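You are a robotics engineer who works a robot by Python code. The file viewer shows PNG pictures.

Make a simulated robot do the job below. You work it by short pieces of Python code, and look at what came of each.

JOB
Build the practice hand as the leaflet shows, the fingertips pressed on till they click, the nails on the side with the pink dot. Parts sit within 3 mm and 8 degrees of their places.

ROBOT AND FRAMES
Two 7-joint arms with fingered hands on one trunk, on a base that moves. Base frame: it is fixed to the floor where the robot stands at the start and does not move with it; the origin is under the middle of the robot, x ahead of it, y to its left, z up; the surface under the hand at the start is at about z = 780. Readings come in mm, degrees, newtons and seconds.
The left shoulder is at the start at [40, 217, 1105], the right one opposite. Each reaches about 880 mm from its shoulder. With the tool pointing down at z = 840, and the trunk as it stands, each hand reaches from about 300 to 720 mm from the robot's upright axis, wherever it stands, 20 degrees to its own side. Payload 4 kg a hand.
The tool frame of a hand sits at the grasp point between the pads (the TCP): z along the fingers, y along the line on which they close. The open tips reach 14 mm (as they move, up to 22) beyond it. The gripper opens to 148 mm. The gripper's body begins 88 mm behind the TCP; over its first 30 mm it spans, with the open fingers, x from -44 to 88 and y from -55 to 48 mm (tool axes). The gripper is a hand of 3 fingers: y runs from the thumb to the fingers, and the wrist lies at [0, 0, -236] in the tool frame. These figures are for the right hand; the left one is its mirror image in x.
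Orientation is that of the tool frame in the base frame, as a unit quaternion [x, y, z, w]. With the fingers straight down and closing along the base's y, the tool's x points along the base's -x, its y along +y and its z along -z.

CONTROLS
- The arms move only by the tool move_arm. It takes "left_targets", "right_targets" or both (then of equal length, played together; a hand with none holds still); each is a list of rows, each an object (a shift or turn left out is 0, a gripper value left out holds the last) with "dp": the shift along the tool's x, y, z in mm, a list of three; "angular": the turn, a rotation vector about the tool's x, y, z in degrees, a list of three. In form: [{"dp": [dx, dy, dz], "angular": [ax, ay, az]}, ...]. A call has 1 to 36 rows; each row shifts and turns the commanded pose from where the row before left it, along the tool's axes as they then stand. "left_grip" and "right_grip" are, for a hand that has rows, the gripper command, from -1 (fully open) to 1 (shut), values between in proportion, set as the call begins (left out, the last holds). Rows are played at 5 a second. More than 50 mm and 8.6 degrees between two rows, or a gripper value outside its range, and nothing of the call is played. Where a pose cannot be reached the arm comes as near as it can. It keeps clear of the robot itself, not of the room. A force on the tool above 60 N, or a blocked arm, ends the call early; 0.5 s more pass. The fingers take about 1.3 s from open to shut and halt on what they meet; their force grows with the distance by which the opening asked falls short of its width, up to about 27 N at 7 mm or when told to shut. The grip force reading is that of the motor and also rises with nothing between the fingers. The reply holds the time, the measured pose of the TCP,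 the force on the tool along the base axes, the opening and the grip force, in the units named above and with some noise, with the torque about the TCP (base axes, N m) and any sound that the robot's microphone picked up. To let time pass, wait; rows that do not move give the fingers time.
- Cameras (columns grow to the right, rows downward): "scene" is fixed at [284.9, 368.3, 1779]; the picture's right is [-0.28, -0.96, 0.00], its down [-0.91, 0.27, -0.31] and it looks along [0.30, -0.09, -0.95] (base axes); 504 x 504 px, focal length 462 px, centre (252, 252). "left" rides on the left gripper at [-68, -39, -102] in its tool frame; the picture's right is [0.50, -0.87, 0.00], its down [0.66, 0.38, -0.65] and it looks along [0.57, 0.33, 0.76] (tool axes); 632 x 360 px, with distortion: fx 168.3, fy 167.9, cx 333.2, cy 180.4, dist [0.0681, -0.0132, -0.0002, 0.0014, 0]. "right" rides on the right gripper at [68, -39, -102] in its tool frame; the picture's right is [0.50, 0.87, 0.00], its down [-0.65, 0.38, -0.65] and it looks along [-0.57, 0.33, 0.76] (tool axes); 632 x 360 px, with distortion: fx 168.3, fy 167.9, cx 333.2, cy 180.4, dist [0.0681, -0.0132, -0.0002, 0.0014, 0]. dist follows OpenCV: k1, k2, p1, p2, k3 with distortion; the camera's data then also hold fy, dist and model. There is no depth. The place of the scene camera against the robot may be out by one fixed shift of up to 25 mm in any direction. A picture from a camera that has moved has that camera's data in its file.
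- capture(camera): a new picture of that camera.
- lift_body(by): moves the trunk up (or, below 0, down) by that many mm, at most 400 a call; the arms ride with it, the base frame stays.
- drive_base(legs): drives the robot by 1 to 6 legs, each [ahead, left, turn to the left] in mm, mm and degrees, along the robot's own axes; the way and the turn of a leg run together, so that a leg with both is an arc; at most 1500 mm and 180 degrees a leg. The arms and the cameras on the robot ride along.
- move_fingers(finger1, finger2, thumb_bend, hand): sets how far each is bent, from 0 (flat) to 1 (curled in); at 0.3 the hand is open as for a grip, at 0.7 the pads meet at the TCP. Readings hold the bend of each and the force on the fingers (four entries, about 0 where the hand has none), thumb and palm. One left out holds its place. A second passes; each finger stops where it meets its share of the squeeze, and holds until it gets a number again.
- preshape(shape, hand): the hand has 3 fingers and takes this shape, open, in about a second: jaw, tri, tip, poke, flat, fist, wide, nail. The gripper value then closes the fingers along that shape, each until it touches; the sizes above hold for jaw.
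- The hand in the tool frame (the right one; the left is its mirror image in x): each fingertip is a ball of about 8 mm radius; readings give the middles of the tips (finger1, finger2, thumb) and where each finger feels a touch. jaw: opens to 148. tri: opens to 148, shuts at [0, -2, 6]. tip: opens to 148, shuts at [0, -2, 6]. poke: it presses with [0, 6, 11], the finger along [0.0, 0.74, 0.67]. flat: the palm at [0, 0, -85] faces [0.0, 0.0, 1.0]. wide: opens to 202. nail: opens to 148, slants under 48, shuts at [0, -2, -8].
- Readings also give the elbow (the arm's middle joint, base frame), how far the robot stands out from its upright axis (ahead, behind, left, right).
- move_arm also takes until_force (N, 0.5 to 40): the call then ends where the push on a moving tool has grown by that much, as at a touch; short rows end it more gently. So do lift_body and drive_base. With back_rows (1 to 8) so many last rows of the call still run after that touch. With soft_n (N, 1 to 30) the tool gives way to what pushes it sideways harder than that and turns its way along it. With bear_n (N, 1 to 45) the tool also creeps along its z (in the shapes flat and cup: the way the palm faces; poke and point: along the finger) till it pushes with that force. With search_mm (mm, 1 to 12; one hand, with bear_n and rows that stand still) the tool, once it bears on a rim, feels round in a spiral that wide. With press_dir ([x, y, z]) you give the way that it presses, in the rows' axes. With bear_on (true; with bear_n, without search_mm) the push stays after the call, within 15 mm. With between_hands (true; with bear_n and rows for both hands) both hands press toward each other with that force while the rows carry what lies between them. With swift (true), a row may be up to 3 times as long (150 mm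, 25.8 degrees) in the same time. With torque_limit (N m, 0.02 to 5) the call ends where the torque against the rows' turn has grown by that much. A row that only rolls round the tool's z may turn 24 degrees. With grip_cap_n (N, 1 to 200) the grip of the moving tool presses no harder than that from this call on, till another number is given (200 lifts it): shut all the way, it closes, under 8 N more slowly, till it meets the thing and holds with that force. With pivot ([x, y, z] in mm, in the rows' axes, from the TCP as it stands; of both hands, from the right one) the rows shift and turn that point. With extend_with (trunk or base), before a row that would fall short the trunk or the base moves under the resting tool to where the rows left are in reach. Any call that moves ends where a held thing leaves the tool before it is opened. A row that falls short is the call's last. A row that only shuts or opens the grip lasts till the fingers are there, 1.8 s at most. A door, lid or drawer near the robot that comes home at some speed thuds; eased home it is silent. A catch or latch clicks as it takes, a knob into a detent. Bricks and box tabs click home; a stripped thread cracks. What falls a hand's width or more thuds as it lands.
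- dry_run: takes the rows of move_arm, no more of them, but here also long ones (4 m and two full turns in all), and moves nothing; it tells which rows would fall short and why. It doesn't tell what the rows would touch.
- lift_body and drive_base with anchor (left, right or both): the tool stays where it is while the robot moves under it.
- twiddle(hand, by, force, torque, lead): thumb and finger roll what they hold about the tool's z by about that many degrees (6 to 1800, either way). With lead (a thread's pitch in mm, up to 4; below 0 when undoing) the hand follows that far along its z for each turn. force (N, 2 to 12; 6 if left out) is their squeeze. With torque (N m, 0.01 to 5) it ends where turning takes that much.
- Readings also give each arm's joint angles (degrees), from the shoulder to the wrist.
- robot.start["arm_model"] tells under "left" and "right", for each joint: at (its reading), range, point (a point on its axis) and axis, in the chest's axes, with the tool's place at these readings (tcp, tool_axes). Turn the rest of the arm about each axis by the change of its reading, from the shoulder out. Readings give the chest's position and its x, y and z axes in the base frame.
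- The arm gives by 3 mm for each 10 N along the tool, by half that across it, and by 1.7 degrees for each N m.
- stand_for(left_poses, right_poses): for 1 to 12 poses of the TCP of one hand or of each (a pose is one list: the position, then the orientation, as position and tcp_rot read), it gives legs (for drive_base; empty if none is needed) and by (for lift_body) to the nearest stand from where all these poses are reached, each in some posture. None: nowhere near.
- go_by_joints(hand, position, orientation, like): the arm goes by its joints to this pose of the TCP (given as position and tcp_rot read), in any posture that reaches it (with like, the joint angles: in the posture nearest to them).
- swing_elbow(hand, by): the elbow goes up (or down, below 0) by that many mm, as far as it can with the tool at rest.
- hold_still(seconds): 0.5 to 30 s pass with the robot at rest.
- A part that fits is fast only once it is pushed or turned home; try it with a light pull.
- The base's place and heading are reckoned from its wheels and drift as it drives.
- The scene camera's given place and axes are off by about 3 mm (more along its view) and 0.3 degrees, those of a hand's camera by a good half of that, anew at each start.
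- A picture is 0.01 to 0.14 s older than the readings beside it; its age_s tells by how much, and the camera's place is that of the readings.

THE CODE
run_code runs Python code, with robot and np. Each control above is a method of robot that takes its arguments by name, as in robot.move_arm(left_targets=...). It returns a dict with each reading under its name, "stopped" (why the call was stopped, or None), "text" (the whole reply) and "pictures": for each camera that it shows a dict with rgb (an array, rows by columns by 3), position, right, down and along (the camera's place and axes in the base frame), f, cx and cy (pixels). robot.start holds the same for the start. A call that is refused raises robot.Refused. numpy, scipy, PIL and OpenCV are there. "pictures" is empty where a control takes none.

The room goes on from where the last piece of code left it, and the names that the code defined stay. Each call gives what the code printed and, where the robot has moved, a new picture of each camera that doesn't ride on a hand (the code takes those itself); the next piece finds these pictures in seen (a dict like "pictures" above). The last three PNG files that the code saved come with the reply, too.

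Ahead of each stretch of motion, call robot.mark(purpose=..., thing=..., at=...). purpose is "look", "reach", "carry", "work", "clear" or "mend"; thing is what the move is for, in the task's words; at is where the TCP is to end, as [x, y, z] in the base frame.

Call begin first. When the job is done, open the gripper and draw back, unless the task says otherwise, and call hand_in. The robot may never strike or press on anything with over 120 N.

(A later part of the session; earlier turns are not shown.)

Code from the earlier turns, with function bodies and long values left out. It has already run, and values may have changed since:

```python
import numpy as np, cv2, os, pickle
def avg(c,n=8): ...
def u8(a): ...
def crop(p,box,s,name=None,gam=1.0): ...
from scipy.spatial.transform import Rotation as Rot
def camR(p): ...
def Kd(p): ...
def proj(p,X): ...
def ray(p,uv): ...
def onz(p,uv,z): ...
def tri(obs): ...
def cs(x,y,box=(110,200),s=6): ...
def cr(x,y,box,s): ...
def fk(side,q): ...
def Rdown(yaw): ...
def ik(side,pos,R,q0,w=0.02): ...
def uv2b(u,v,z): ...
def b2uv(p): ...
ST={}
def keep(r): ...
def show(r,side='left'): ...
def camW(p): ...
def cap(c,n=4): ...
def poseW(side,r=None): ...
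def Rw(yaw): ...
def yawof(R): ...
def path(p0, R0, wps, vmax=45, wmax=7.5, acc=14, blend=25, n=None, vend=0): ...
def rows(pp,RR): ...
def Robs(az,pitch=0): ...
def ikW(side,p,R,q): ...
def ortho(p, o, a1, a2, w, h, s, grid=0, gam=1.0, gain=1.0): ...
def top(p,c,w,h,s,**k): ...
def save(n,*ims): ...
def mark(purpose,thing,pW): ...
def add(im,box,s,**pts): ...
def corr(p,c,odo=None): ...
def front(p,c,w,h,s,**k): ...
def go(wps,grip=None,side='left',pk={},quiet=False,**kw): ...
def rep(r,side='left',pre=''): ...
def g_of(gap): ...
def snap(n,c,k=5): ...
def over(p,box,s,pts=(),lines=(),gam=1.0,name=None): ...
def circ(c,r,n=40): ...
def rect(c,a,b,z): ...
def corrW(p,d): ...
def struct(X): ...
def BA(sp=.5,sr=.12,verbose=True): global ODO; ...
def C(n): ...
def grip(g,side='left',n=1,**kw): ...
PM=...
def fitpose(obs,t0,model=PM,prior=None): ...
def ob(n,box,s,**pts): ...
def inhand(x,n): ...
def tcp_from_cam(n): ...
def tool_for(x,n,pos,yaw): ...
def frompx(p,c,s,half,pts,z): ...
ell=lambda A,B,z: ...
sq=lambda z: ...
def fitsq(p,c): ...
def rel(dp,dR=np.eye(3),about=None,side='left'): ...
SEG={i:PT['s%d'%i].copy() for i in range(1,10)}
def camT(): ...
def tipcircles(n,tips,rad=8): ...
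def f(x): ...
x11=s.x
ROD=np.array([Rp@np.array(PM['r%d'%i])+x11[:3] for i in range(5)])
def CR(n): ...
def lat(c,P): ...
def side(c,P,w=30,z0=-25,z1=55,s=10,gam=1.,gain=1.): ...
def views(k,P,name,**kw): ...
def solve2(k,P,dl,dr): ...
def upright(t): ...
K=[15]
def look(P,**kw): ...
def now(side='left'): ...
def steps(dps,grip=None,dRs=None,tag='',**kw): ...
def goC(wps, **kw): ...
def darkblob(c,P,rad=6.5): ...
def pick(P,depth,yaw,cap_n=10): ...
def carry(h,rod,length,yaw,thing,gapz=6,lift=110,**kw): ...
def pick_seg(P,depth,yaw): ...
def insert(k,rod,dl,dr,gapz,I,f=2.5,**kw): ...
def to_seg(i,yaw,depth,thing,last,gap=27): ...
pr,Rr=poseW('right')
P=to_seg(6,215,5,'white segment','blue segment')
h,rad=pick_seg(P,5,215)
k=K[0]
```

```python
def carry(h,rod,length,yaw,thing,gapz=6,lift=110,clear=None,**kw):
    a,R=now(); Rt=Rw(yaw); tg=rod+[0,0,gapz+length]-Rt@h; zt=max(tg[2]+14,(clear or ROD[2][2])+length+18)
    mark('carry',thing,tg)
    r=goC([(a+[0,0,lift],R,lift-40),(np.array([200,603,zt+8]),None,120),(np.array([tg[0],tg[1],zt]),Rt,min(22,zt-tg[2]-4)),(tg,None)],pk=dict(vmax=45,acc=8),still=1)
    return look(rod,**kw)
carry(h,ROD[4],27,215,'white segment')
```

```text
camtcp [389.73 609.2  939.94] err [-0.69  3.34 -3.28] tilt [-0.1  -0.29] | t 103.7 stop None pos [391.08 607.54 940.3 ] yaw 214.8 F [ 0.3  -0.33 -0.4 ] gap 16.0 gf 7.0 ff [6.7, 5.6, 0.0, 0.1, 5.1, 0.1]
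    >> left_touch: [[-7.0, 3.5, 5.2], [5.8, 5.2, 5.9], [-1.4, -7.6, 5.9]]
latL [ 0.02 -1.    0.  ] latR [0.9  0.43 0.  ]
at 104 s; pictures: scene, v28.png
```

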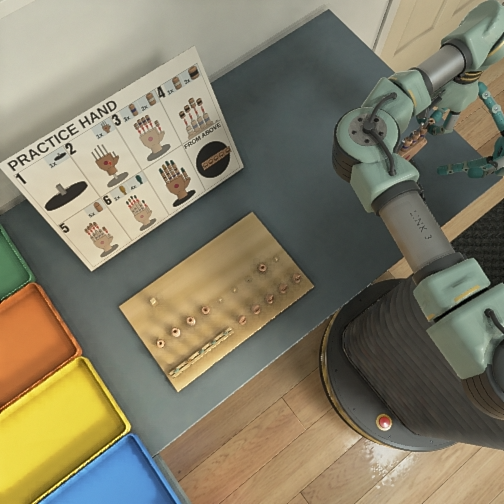

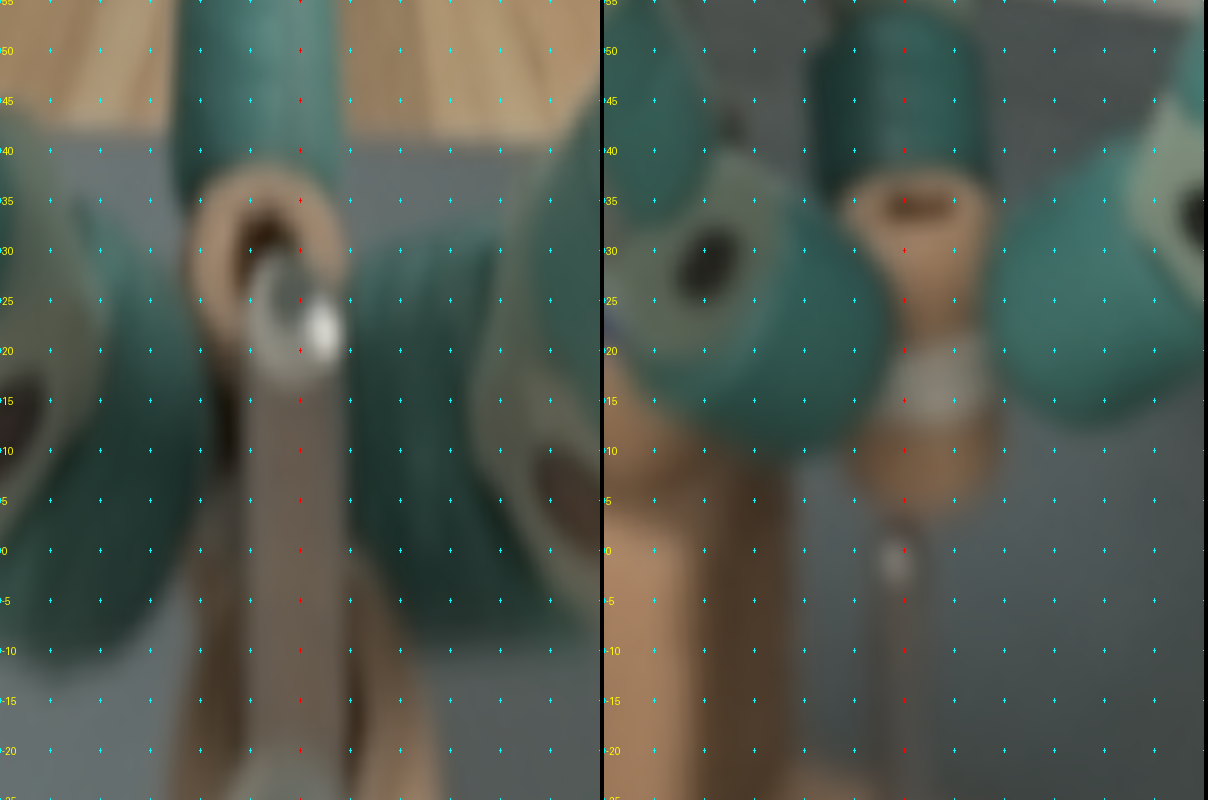

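```python
d=-solve2(28,ROD[4],-3.1,2.1)*.85
r=steps([d/3+[0,0,-.3]]*3+[np.zeros(3)])
look(ROD[4],z0=-35,z1=45)
```

```text
cmd [-0.72 -2.65 -0.9 ] got [-0.79 -3.42  0.61] camtcp [388.94 605.78 940.55] | t 105.5 stop None pos [389.48 604.84 938.7 ] yaw 215.3 F [ 0.41 -0.59  0.2 ] gap 16.0 gf 6.9 ff [6.7, 5.7, 0.0, 0.0, 5.0, 0.0]
    >> left_touch: [[-6.9, 4.3, 5.5], [6.4, 5.6, 5.1], [-1.8, -8.4, 5.0]]
latL [ 0.07 -1.    0.  ] latR [0.9  0.43 0.  ]
at 105 s; pictures: scene, v29.png
```

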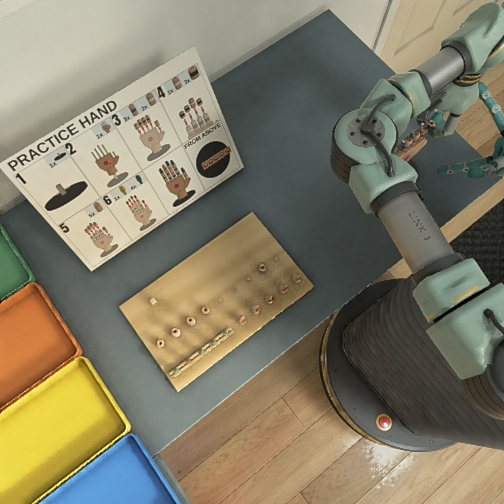

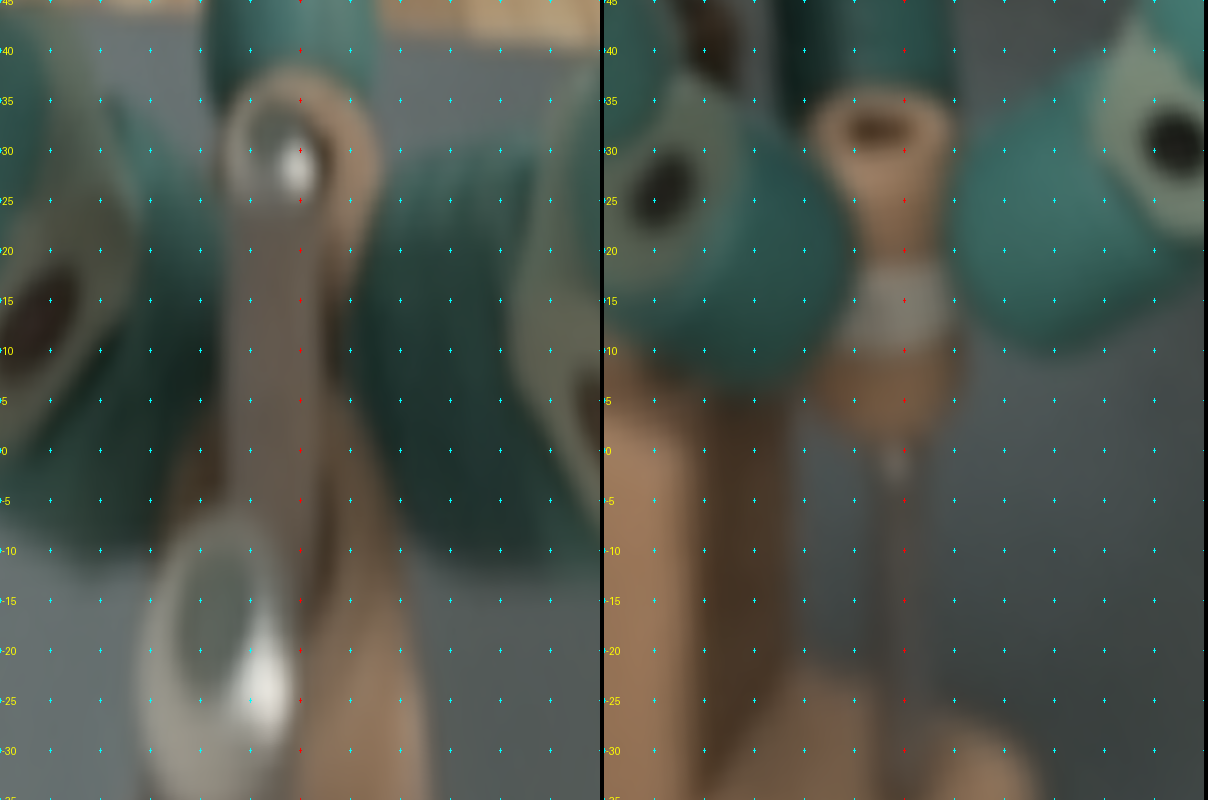

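```python
r=insert(29,ROD[4],0.7,-0.9,4.5,10)
```

```text
cmd [  0.64   0.75 -14.5 ] got [ 0.67  0.08 -3.67] camtcp [389.6  605.86 936.88] | t 106.9 stop stopped in row 5 (left hand): the force on the tool changed by as much as was asked; the commanded pose now lies on the row's line, as far along as the tool got pos [389.87 606.94 936.4 ] yaw 215.3 F [0.35 0.08 1.2 ] gap 14.7 gf 9.3 ff [8.6, 6.8, 0.1, 0.0, 6.8, 0.0]
    >> left_touch: [[-8.2, 4.5, 4.9], [6.0, 4.5, 4.0], [-1.7, -8.7, 5.4]]
    >> stopped in row 5 (left hand): the force on the tool changed by as much as was asked; the commanded pose now lies on the row's line, as far along as the tool got
latL [ 0.07 -1.    0.  ] latR [0.9  0.43 0.  ]
at 107 s; pictures: scene, v30.png
```

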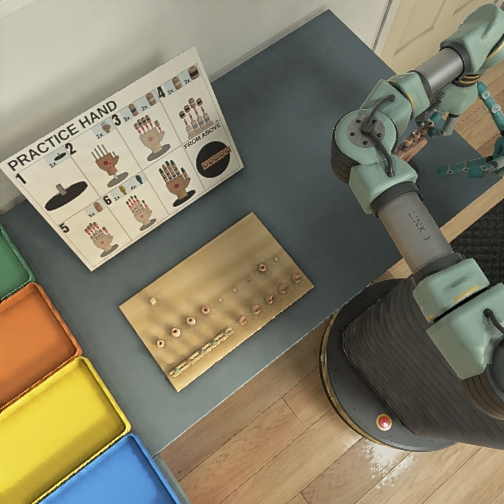

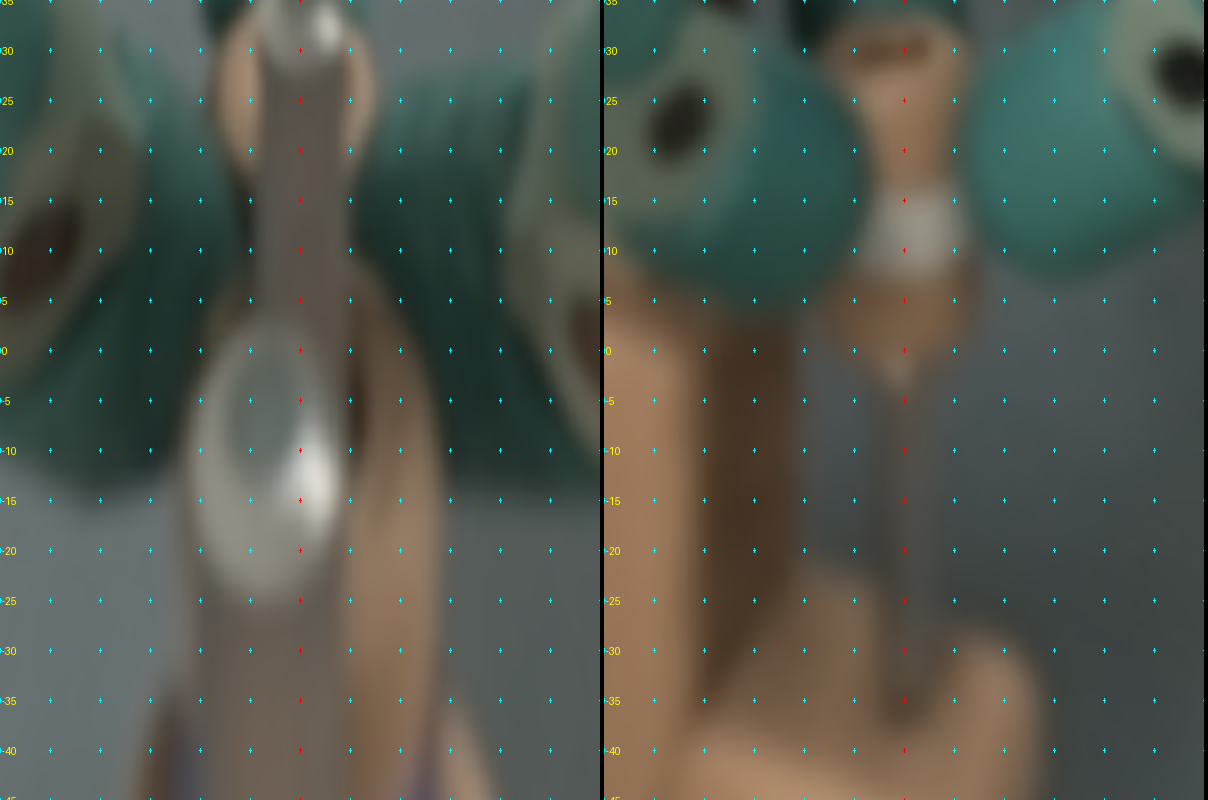

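```python
Rp=Rot.from_rotvec(np.radians(x11[3:6])).as_matrix()
PW=lambda q:np.array(q,float)@Rp.T+x11[:3]
mod=[circ(r_,1.6) for r_ in ROD]+[PW([[-44,-13,116.6],[44,-13,116.6],[44,13,116.6],[-44,13,116.6],[-44,-13,116.6]])]
save('a31.png',over(CR('L30'),(273,0,393,230),5,[],mod),over(CR('R30'),(280,60,400,210),7,[PW(PM['dot'])],mod))
```

```text
at 107 s; pictures: a31.png
```

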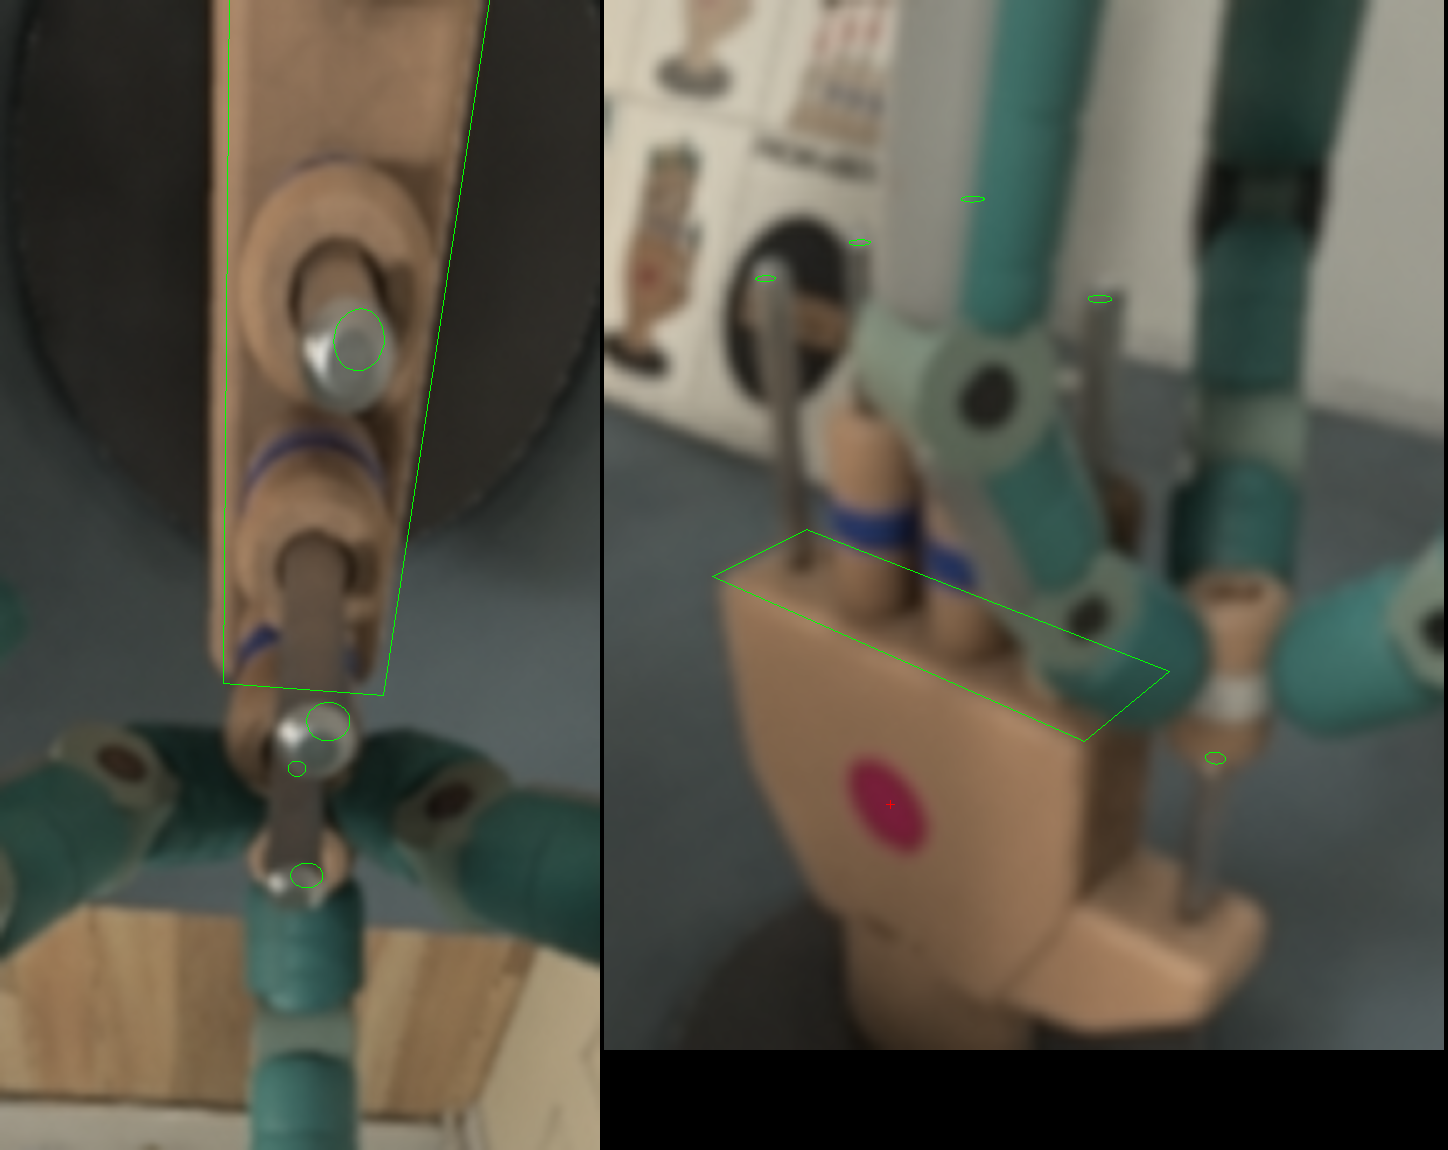

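```python
ROD[:,2]+=1.3
d=np.array([1.5,-1.6,0])
r=steps([d*.3+[0,0,1],d*.4,d*.3,[0,0,-1.5],[0,0,-2],[0,0,-2.5],[0,0,-2.5],[0,0,-2]],until_force=2.5)
look(ROD[4],z0=-45,z1=35)
```

```text
cmd [ 1.5 -1.6 -9.5] got [  0.52  -1.89 -10.14] camtcp [390.12 603.97 926.75] | t 109.1 stop None pos [391.88 603.57 925.9 ] yaw 215.3 F [-0.94 -0.49  0.5 ] gap 15.3 gf 6.8 ff [7.1, 5.1, 0.0, 0.0, 5.1, 0.1]
    >> left_touch: [[-7.2, 4.1, 5.6], [6.0, 5.4, 4.8], [-1.3, -9.0, 4.9]]
latL [ 0.1 -1.   0. ] latR [0.9  0.43 0.  ]
at 109 s; pictures: scene, v31.png
```

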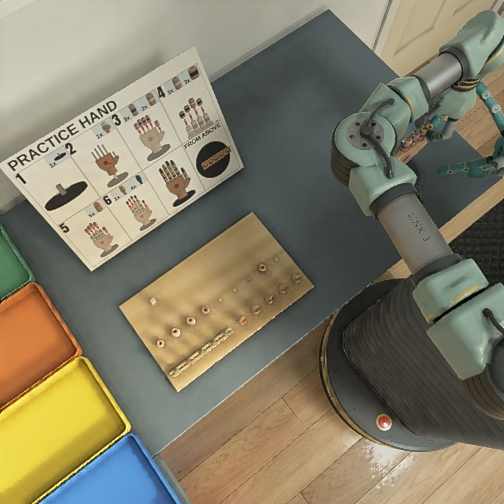

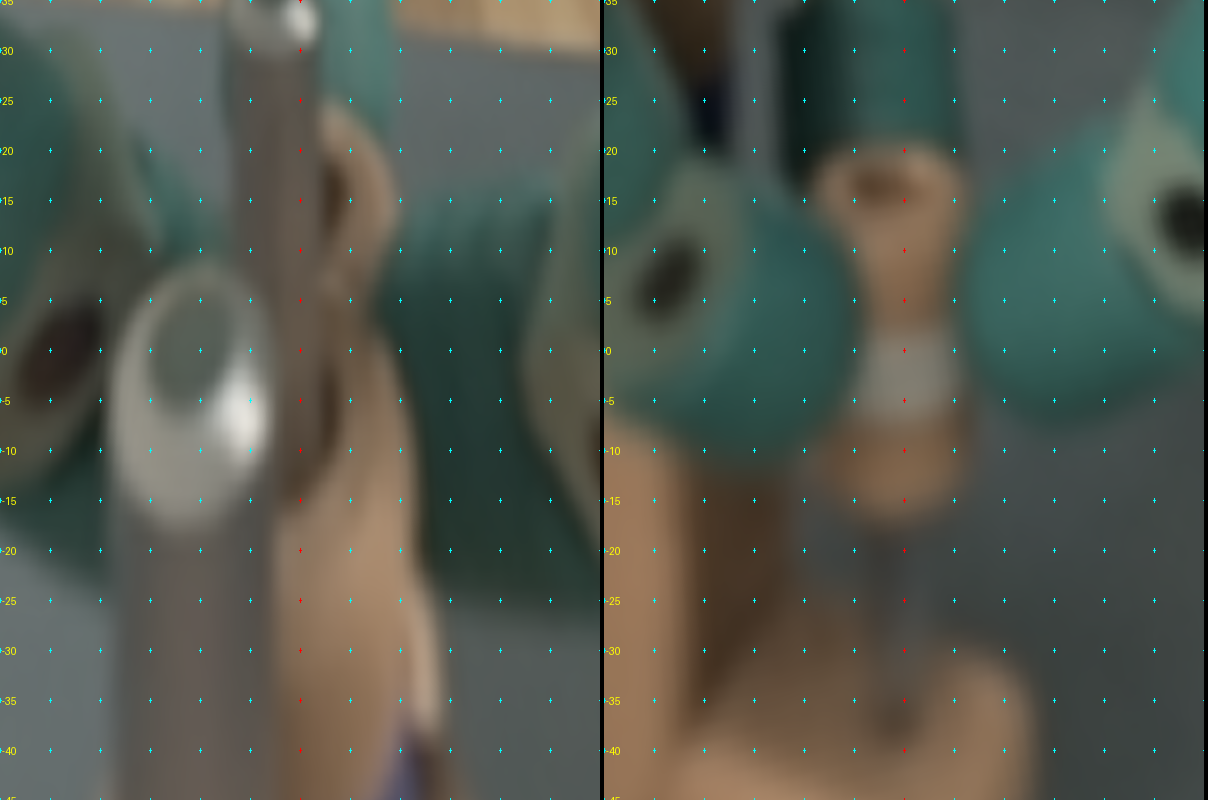

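```python
P=to_seg(3,232,6,'white segment','white segment',gap=26)
h,rad=pick_seg(P,6,232)
assert 2.8<rad<4.2 and np.hypot(*h[:2])<3
carry(h,ROD[0],27,255,'white segment',clear=ROD[1][2])
```

```text
grip | t 110.3 stop None pos [392.32 603.61 925.8 ] yaw 215.3 F [0.09 0.5  0.6 ] gap 24.7 gf 0.1 ff [0.0, 0.0, 0.1, 0.1, 0.0, 0.0]
    >> left_mean force: [0.11, -0.02, -0.14]
    >> right_mean force: [0.08, 0.13, -0.15]
   tips [[-16.0, 9.6, 4.8], [17.1, 11.0, 6.0], [-0.7, -19.0, 5.4]]
camtcp [-240.25  608.26  836.68] err [ 3.07  1.66 -0.59] tilt [0.29 0.03] | t 116.0 stop None pos [-239.99  609.03  835.  ] yaw 231.6 F [ 0.02  0.32 -0.1 ] gap 26.1 gf 0.1 ff [0.0, 0.0, 0.1, 0.0, 0.1, 0.0]
hole [-243.54  605.01  815.27] [-0.21 -1.59  0.  ] 3.4074474618012043
camtcp [-244.71  605.38  813.2 ] err [-1.18  0.37 -2.07] tilt [-0.33 -0.17] | t 117.1 stop None pos [-245.41  605.37  812.5 ] yaw 232.1 F [-0.78 -0.34 -0.8 ] gap 26.1 gf 0.0 ff [0.0, 0.0, 0.0, 0.0, 0.1, 0.0]
grip | t 118.3 stop None pos [-245.34  605.55  812.6 ] yaw 232.2 F [0.55 0.86 0.4 ] gap 11.6 gf 7.2 ff [4.9, 7.4, 0.1, 0.0, 5.9, 0.0]
    >> left_mean force: [0.47, -0.27, 0.44]
    >> left_touch: [[-6.4, 5.0, 4.4], [8.9, 4.9, 6.1], [0.5, -7.1, 5.8]]
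    >> right_mean force: [-0.32, -0.11, -0.11]
   tips [[-11.8, 6.2, 5.1], [13.6, 8.3, 6.1], [0.7, -11.6, 6.3]]
hole in tool [ 0.43  1.31 -2.03] 3.3658493184214193
camtcp [293.71 604.74 997.39] err [-0.72  1.38  0.59] tilt [ 0.23 -0.14] | t 123.8 stop None pos [294.05 604.6  997.6 ] yaw 255.2 F [-1.08 -0.01 -0.5 ] gap 10.3 gf 6.9 ff [4.9, 8.2, 0.0, 0.0, 6.4, 0.0]
    >> left_touch: [[-5.8, 5.4, 4.4], [7.8, 5.2, 5.9], [1.3, -5.7, 6.3]]
latL [ 0.68 -0.74  0.  ] latR [0.66 0.75 0.  ]
at 124 s; pictures: scene, v32.png, v34.png
```

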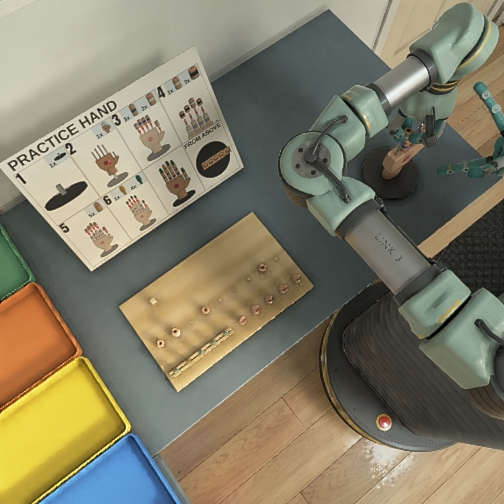

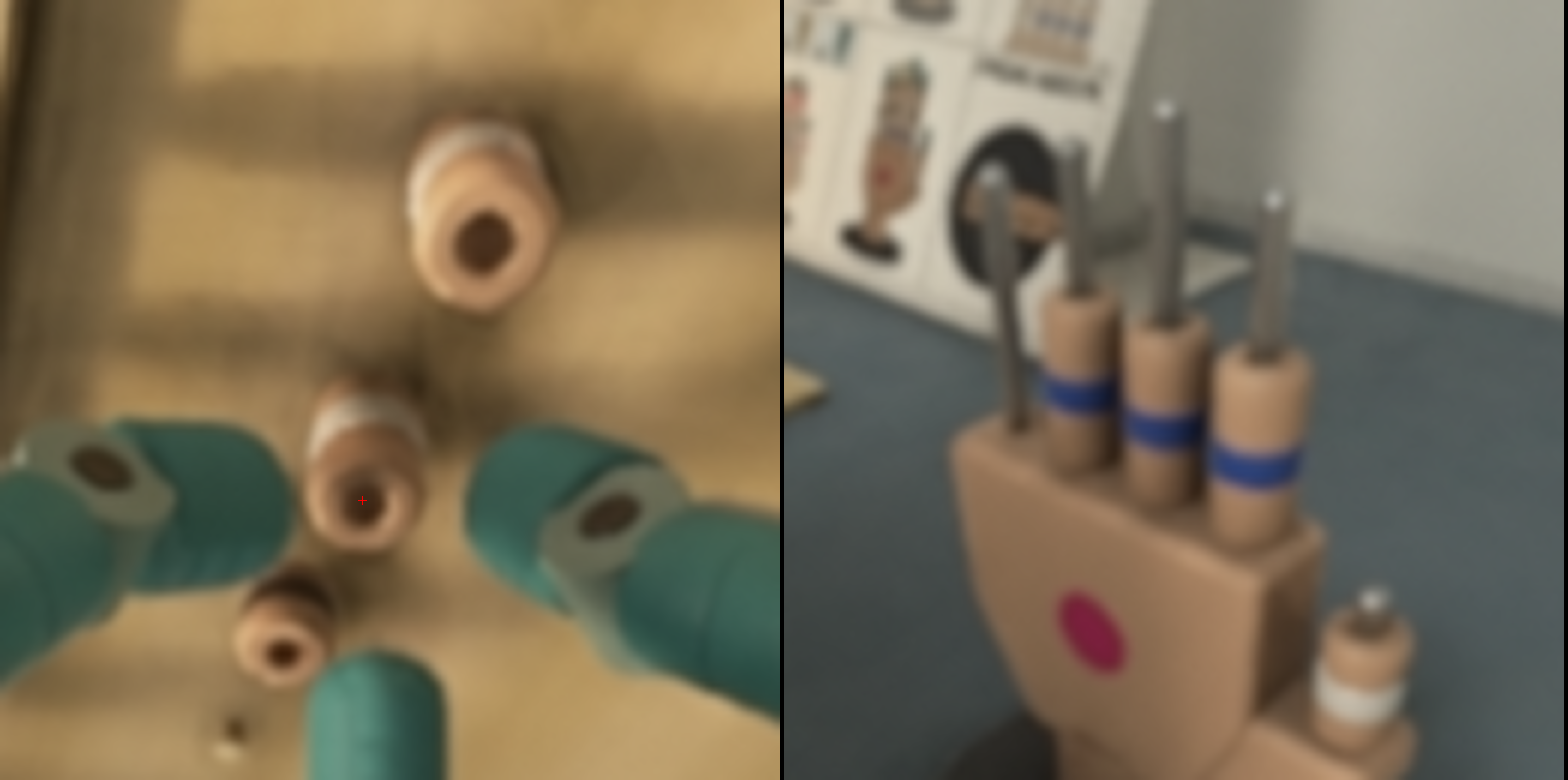

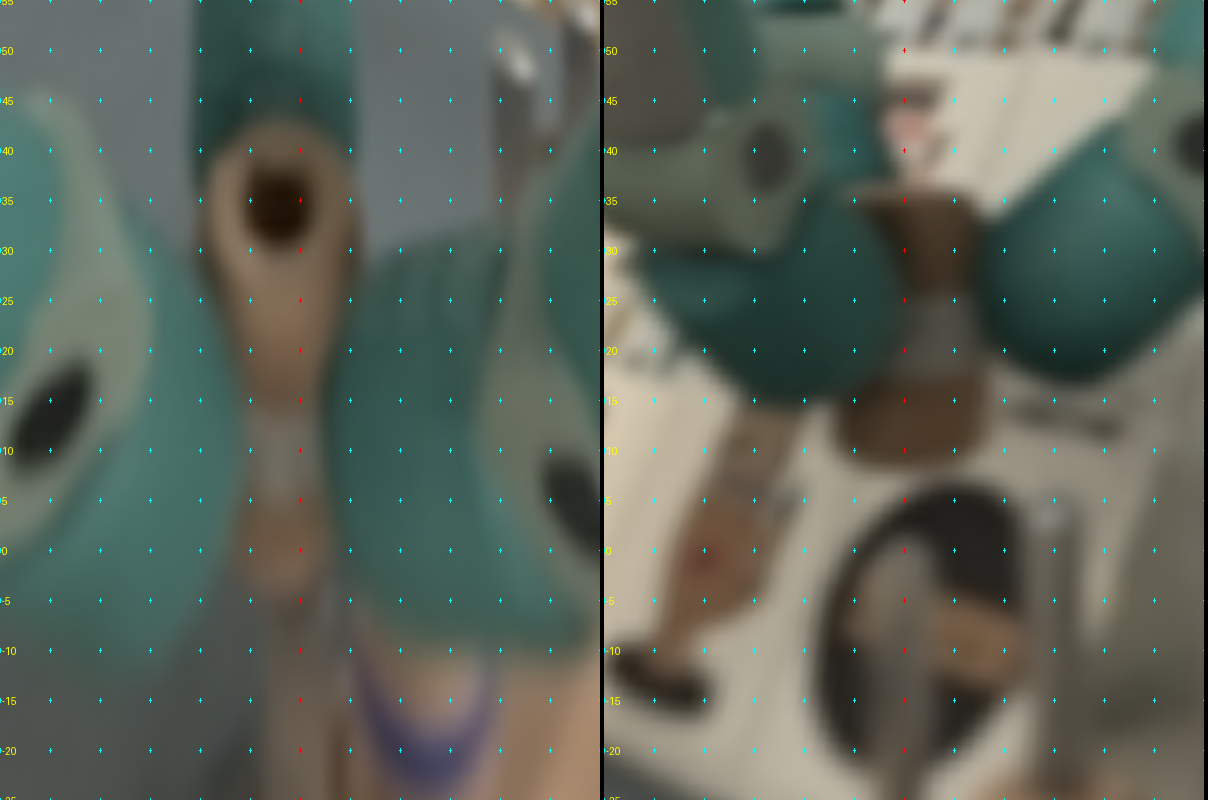

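```python
r=insert(34,ROD[0],-1.4,0.8,8.5,22)
```

```text
cmd [  0.46  -1.47 -30.5 ] got [  0.31  -2.12 -32.25] camtcp [294.01 602.62 965.14] | t 126.2 stop None pos [295.54 602.4  965.6 ] yaw 255.2 F [ 0.09 -0.04  0.3 ] gap 11.7 gf 7.3 ff [4.8, 8.9, 0.0, 0.0, 6.7, 0.0]
    >> left_touch: [[-6.0, 6.1, 5.1], [7.6, 4.5, 5.7], [2.2, -6.0, 6.2]]
latL [ 0.69 -0.72  0.  ] latR [0.66 0.75 0.  ]
at 126 s; pictures: scene, v35.png
```

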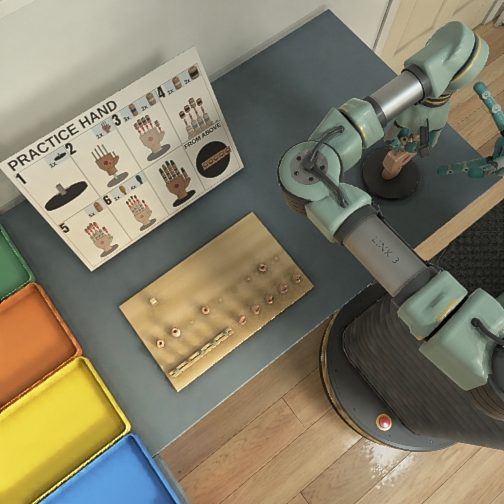

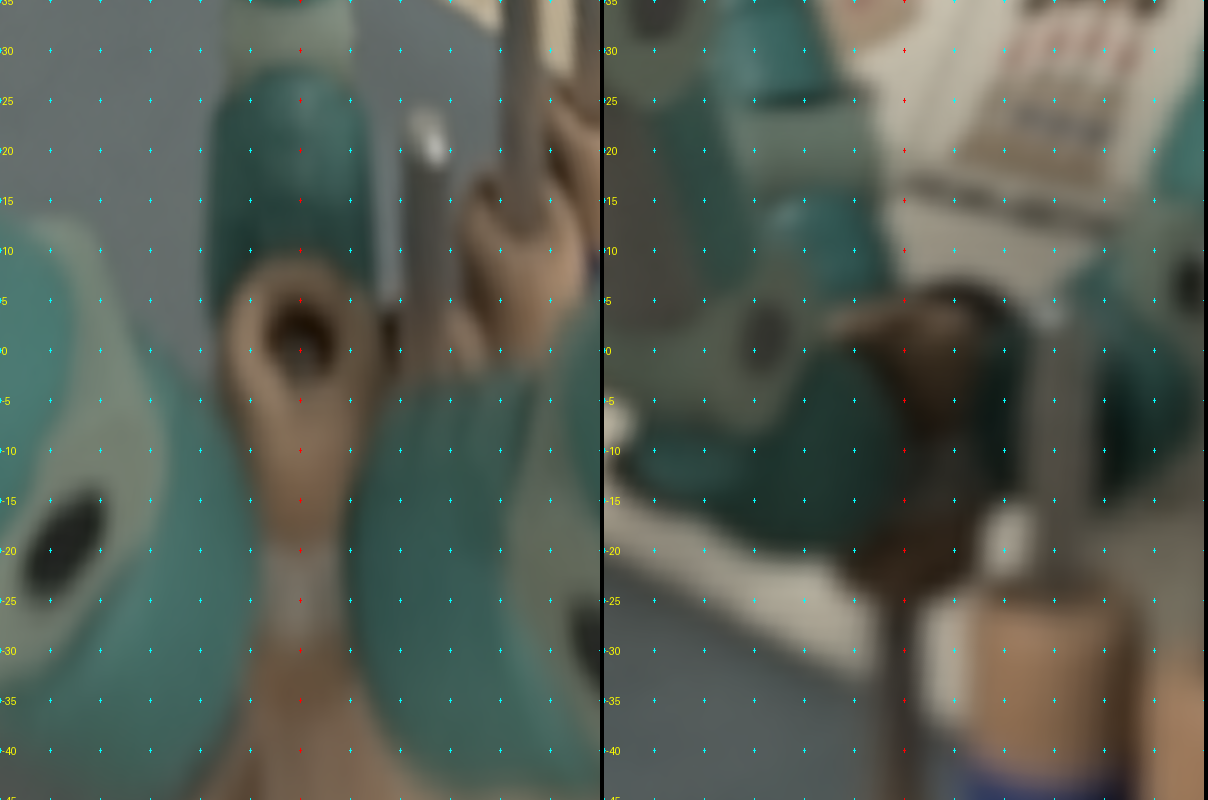

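```python
P=to_seg(1,258,5,'black segment','white segment',gap=27)
h,rad=pick_seg(P,5,258)
assert 2.8<rad<4.2 and np.hypot(*h[:2])<3
carry(h,ROD[0],18,255,'black segment',clear=ROD[1][2])
```

```text
grip | t 127.5 stop None pos [295.73 602.33 965.8 ] yaw 255.0 F [ 0.3  -0.87 -1.2 ] gap 24.3 gf 0.1 ff [0.0, 0.0, 0.0, 0.1, 0.1, 0.0]
    >> left_mean force: [-0.12, 0.02, 0.04]
    >> right_mean force: [0.0, -0.04, 0.08]
   tips [[-16.9, 10.3, 5.8], [16.6, 10.1, 6.6], [-0.2, -20.2, 6.0]]
camtcp [-319.6   608.56  832.94] err [-0.62  1.11  3.73] tilt [0.08 0.07] | t 132.9 stop None pos [-319.27  607.48  833.6 ] yaw 258.0 F [ 0.34 -0.24 -0.5 ] gap 27.9 gf 0.1 ff [0.0, 0.1, 0.1, 0.0, 0.0, 0.0]
hole [-319.83  605.76  806.21] [-0.85 -1.69  0.  ] 3.1495447008478483
camtcp [-320.29  605.22  807.77] err [-0.46 -0.54  0.56] tilt [0.07 0.1 ] | t 134.1 stop None pos [-320.63  604.58  807.7 ] yaw 258.0 F [ 0.52 -0.31 -0.3 ] gap 27.9 gf 0.1 ff [0.1, 0.1, 0.1, 0.0, 0.0, 0.0]
grip | t 135.6 stop None pos [-320.56  604.77  807.8 ] yaw 258.0 F [ 0.63  1.04 -0.4 ] gap 11.5 gf 7.0 ff [5.6, 6.3, 0.0, 0.0, 6.1, 0.0]
    >> left_mean force: [0.38, -0.09, 0.03]
    >> left_touch: [[-7.6, 3.1, 5.1], [7.7, 5.8, 5.6], [-1.0, -7.4, 5.7]]
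    >> right_mean force: [-0.01, -0.12, -0.08]
   tips [[-11.6, 6.7, 5.4], [12.7, 7.5, 5.6], [0.2, -11.8, 5.5]]
hole in tool [-0.52  0.34  1.66] 3.1733705022485315
camtcp [294.15 603.44 989.53] err [-1.46 -0.6  -1.96] tilt [-0.46 -0.35] | t 141.5 stop None pos [295.6  602.81 987.2 ] yaw 255.3 F [ 0.52 -0.31  0.2 ] gap 12.1 gf 6.7 ff [6.8, 6.0, 0.0, 0.0, 6.0, 0.1]
    >> left_touch: [[-6.7, 3.7, 5.0], [6.4, 6.1, 6.1], [-1.2, -6.5, 5.5]]
latL [ 0.69 -0.72  0.  ] latR [0.66 0.75 0.  ]
at 141 s; pictures: scene, v36.png, v38.png
```

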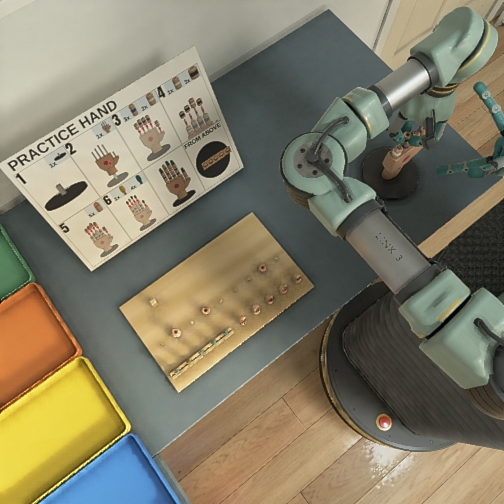

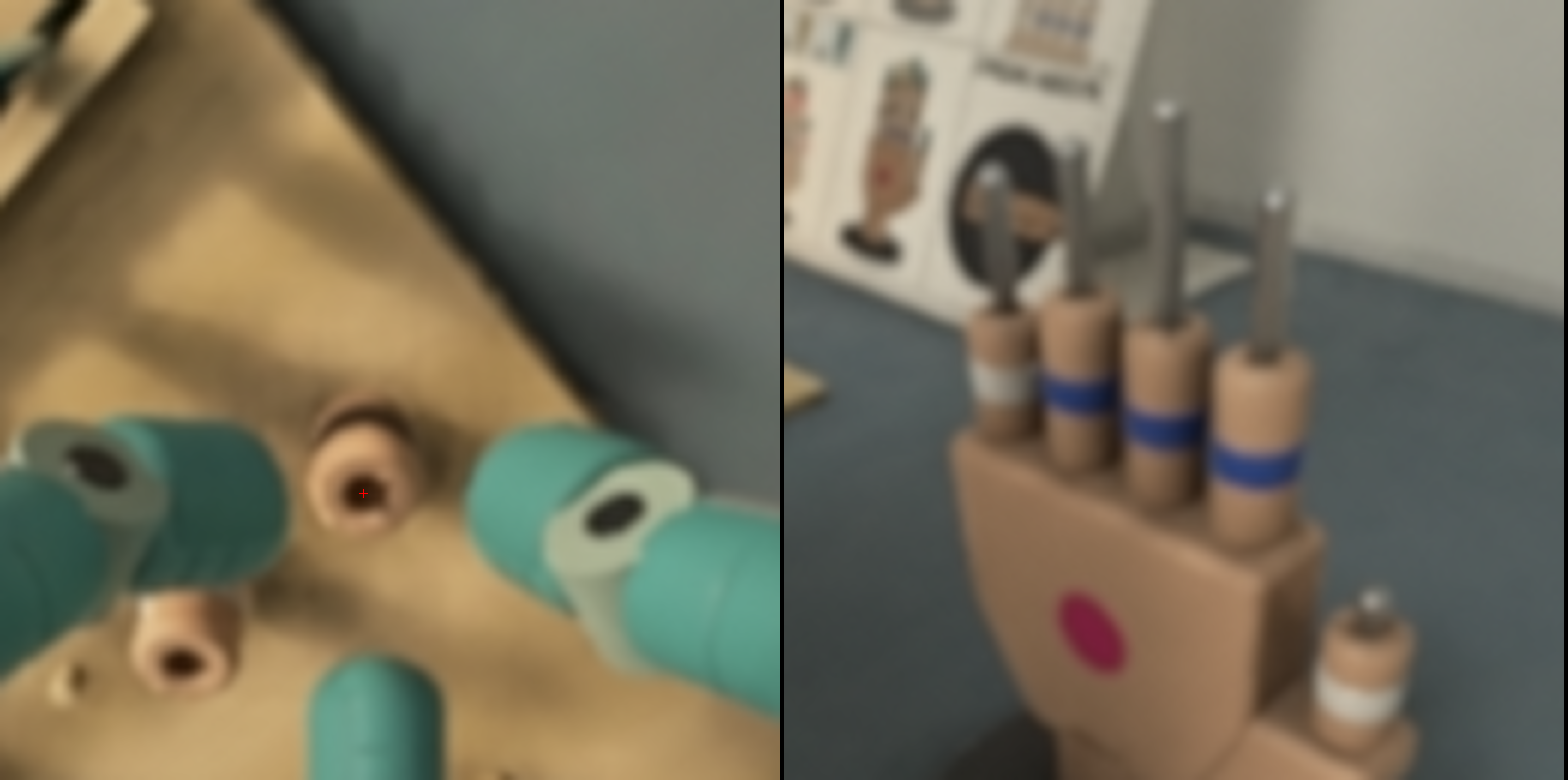

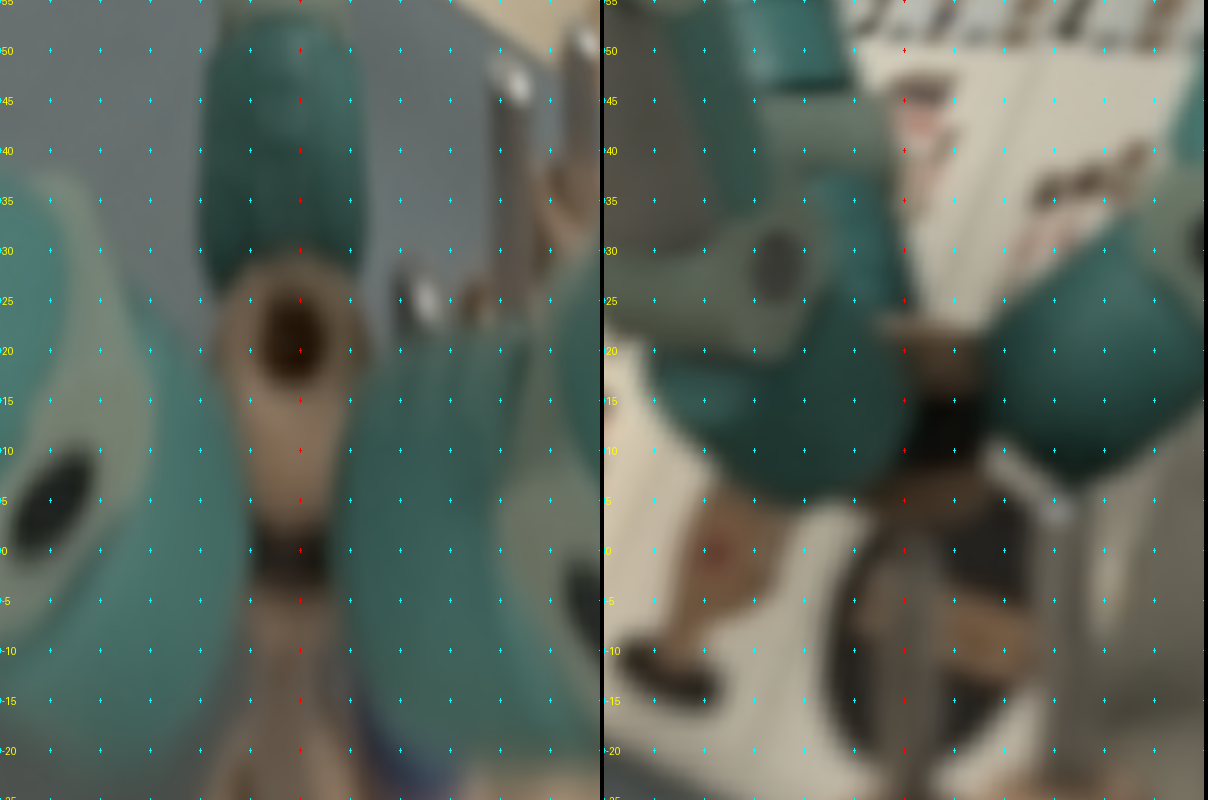

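```python
r=insert(38,ROD[0],0.6,0.2,3.5,16)
```

```text
cmd [ -0.6    0.26 -19.5 ] got [  1.93  -0.11 -20.39] camtcp [296.08 603.33 969.14] | t 143.1 stop None pos [295.56 603.25 966.5 ] yaw 255.2 F [-0.63  0.03  0.7 ] gap 12.1 gf 7.4 ff [6.8, 5.9, 0.0, 0.0, 6.0, 0.1]
    >> left_touch: [[-7.2, 3.7, 4.5], [6.3, 6.0, 6.2], [-1.4, -6.8, 6.3]]
latL [ 0.71 -0.71  0.  ] latR [0.66 0.75 0.  ]
at 143 s; pictures: scene, v39.png
```

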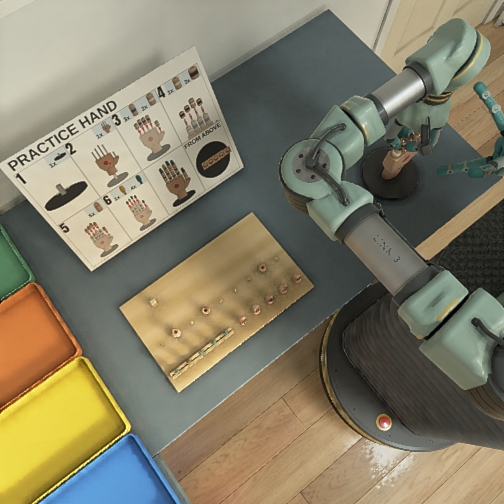

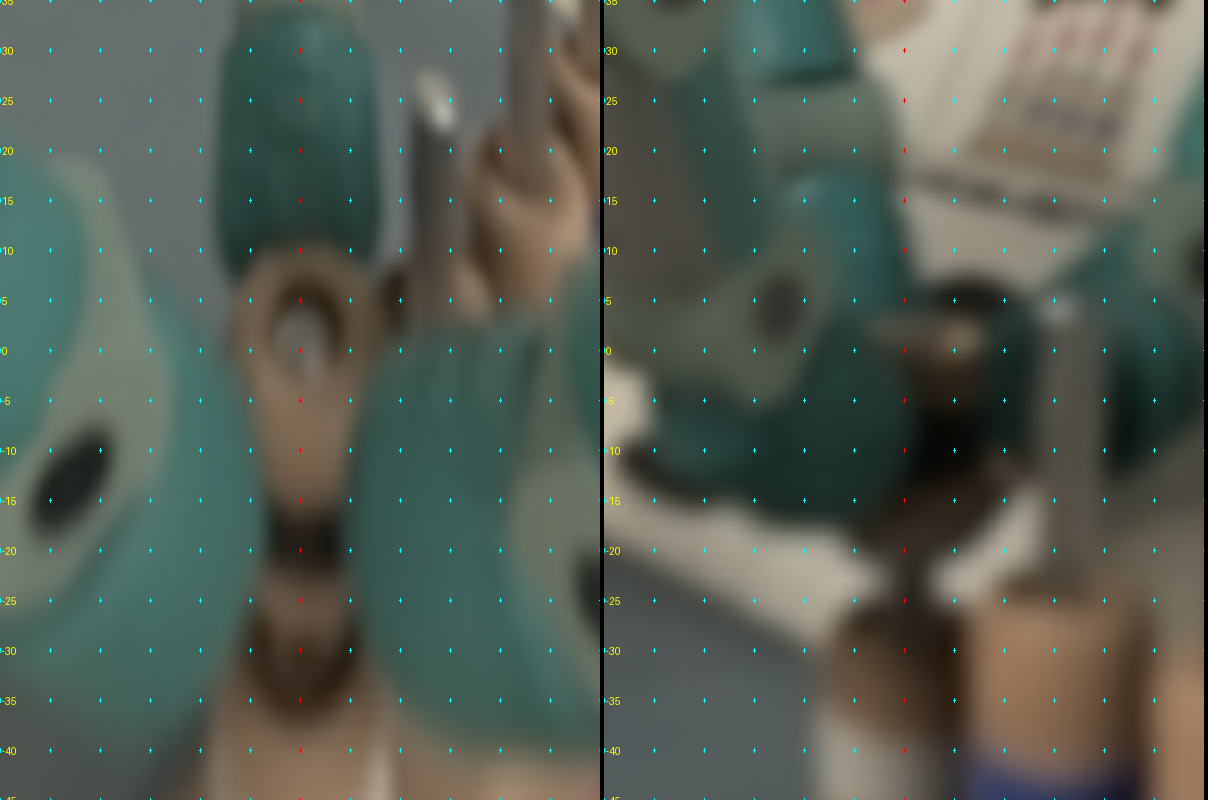

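```python
P=to_seg(8,228,5.5,'black segment','black segment',gap=27)
h,rad=pick_seg(P,5.5,228)
assert 2.8<rad<4.2 and np.hypot(*h[:2])<3
carry(h,ROD[3],18,226,'black segment')
```

```text
grip | t 144.3 stop None pos [295.62 603.12 966.6 ] yaw 255.2 F [-0.2  -0.24  0.8 ] gap 22.9 gf 0.1 ff [0.1, 0.0, 0.1, 0.0, 0.0, 0.0]
    >> left_mean force: [0.02, -0.05, 0.16]
    >> right_mean force: [0.09, 0.08, 0.25]
   tips [[-17.0, 10.1, 5.9], [16.8, 9.3, 5.8], [-0.4, -20.7, 6.8]]
camtcp [-53.39 606.88 827.17] err [-0.24  2.   -1.54] tilt [ 0.06 -0.03] | t 148.8 stop None pos [-53.77 606.19 827.9 ] yaw 228.0 F [-0.2  -0.24 -0.5 ] gap 26.3 gf 0.1 ff [0.1, 0.0, 0.1, 0.0, 0.1, 0.1]
hole [-53.52 604.39 806.21] [-0.37 -0.49  0.  ] 3.251501030853373
camtcp [-52.5  604.57 806.63] err [ 1.02  0.17 -0.08] tilt [-0.27  0.19] | t 149.9 stop None pos [-52.18 603.41 806.7 ] yaw 228.0 F [-0.15  0.17  0.  ] gap 26.3 gf 0.0 ff [0.0, 0.0, 0.0, 0.0, 0.0, 0.1]
grip | t 151.1 stop None pos [-52.07 603.69 806.7 ] yaw 228.0 F [0.14 0.91 0.1 ] gap 12.6 gf 10.0 ff [8.0, 9.2, 0.1, 0.0, 8.4, 0.0]
    >> left_mean force: [0.27, -0.07, 0.16]
    >> left_touch: [[-6.9, 5.0, 5.5], [6.4, 3.5, 5.3], [-0.2, -8.4, 6.0]]
    >> right_mean force: [-0.07, 0.03, 0.29]
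   tips [[-13.0, 7.6, 5.5], [10.2, 6.6, 5.1], [-0.1, -12.7, 6.2]]
hole in tool [-1.45 -0.03  0.36] 3.2801733641087236
camtcp [363.7  604.01 999.28] err [ 0.67 -1.77  0.23] tilt [-0.33 -0.21] | t 156.3 stop None pos [364.36 604.1  998.2 ] yaw 226.2 F [ 0.2   0.24 -0.5 ] gap 13.1 gf 10.4 ff [9.1, 9.6, 0.0, 0.0, 8.7, 0.1]
    >> left_touch: [[-7.1, 5.4, 4.7], [7.2, 5.0, 4.9], [-0.5, -7.5, 5.1]]
latL [ 0.28 -0.96  0.  ] latR [0.83 0.56 0.  ]
at 156 s; pictures: scene, v40.png, v42.png
```

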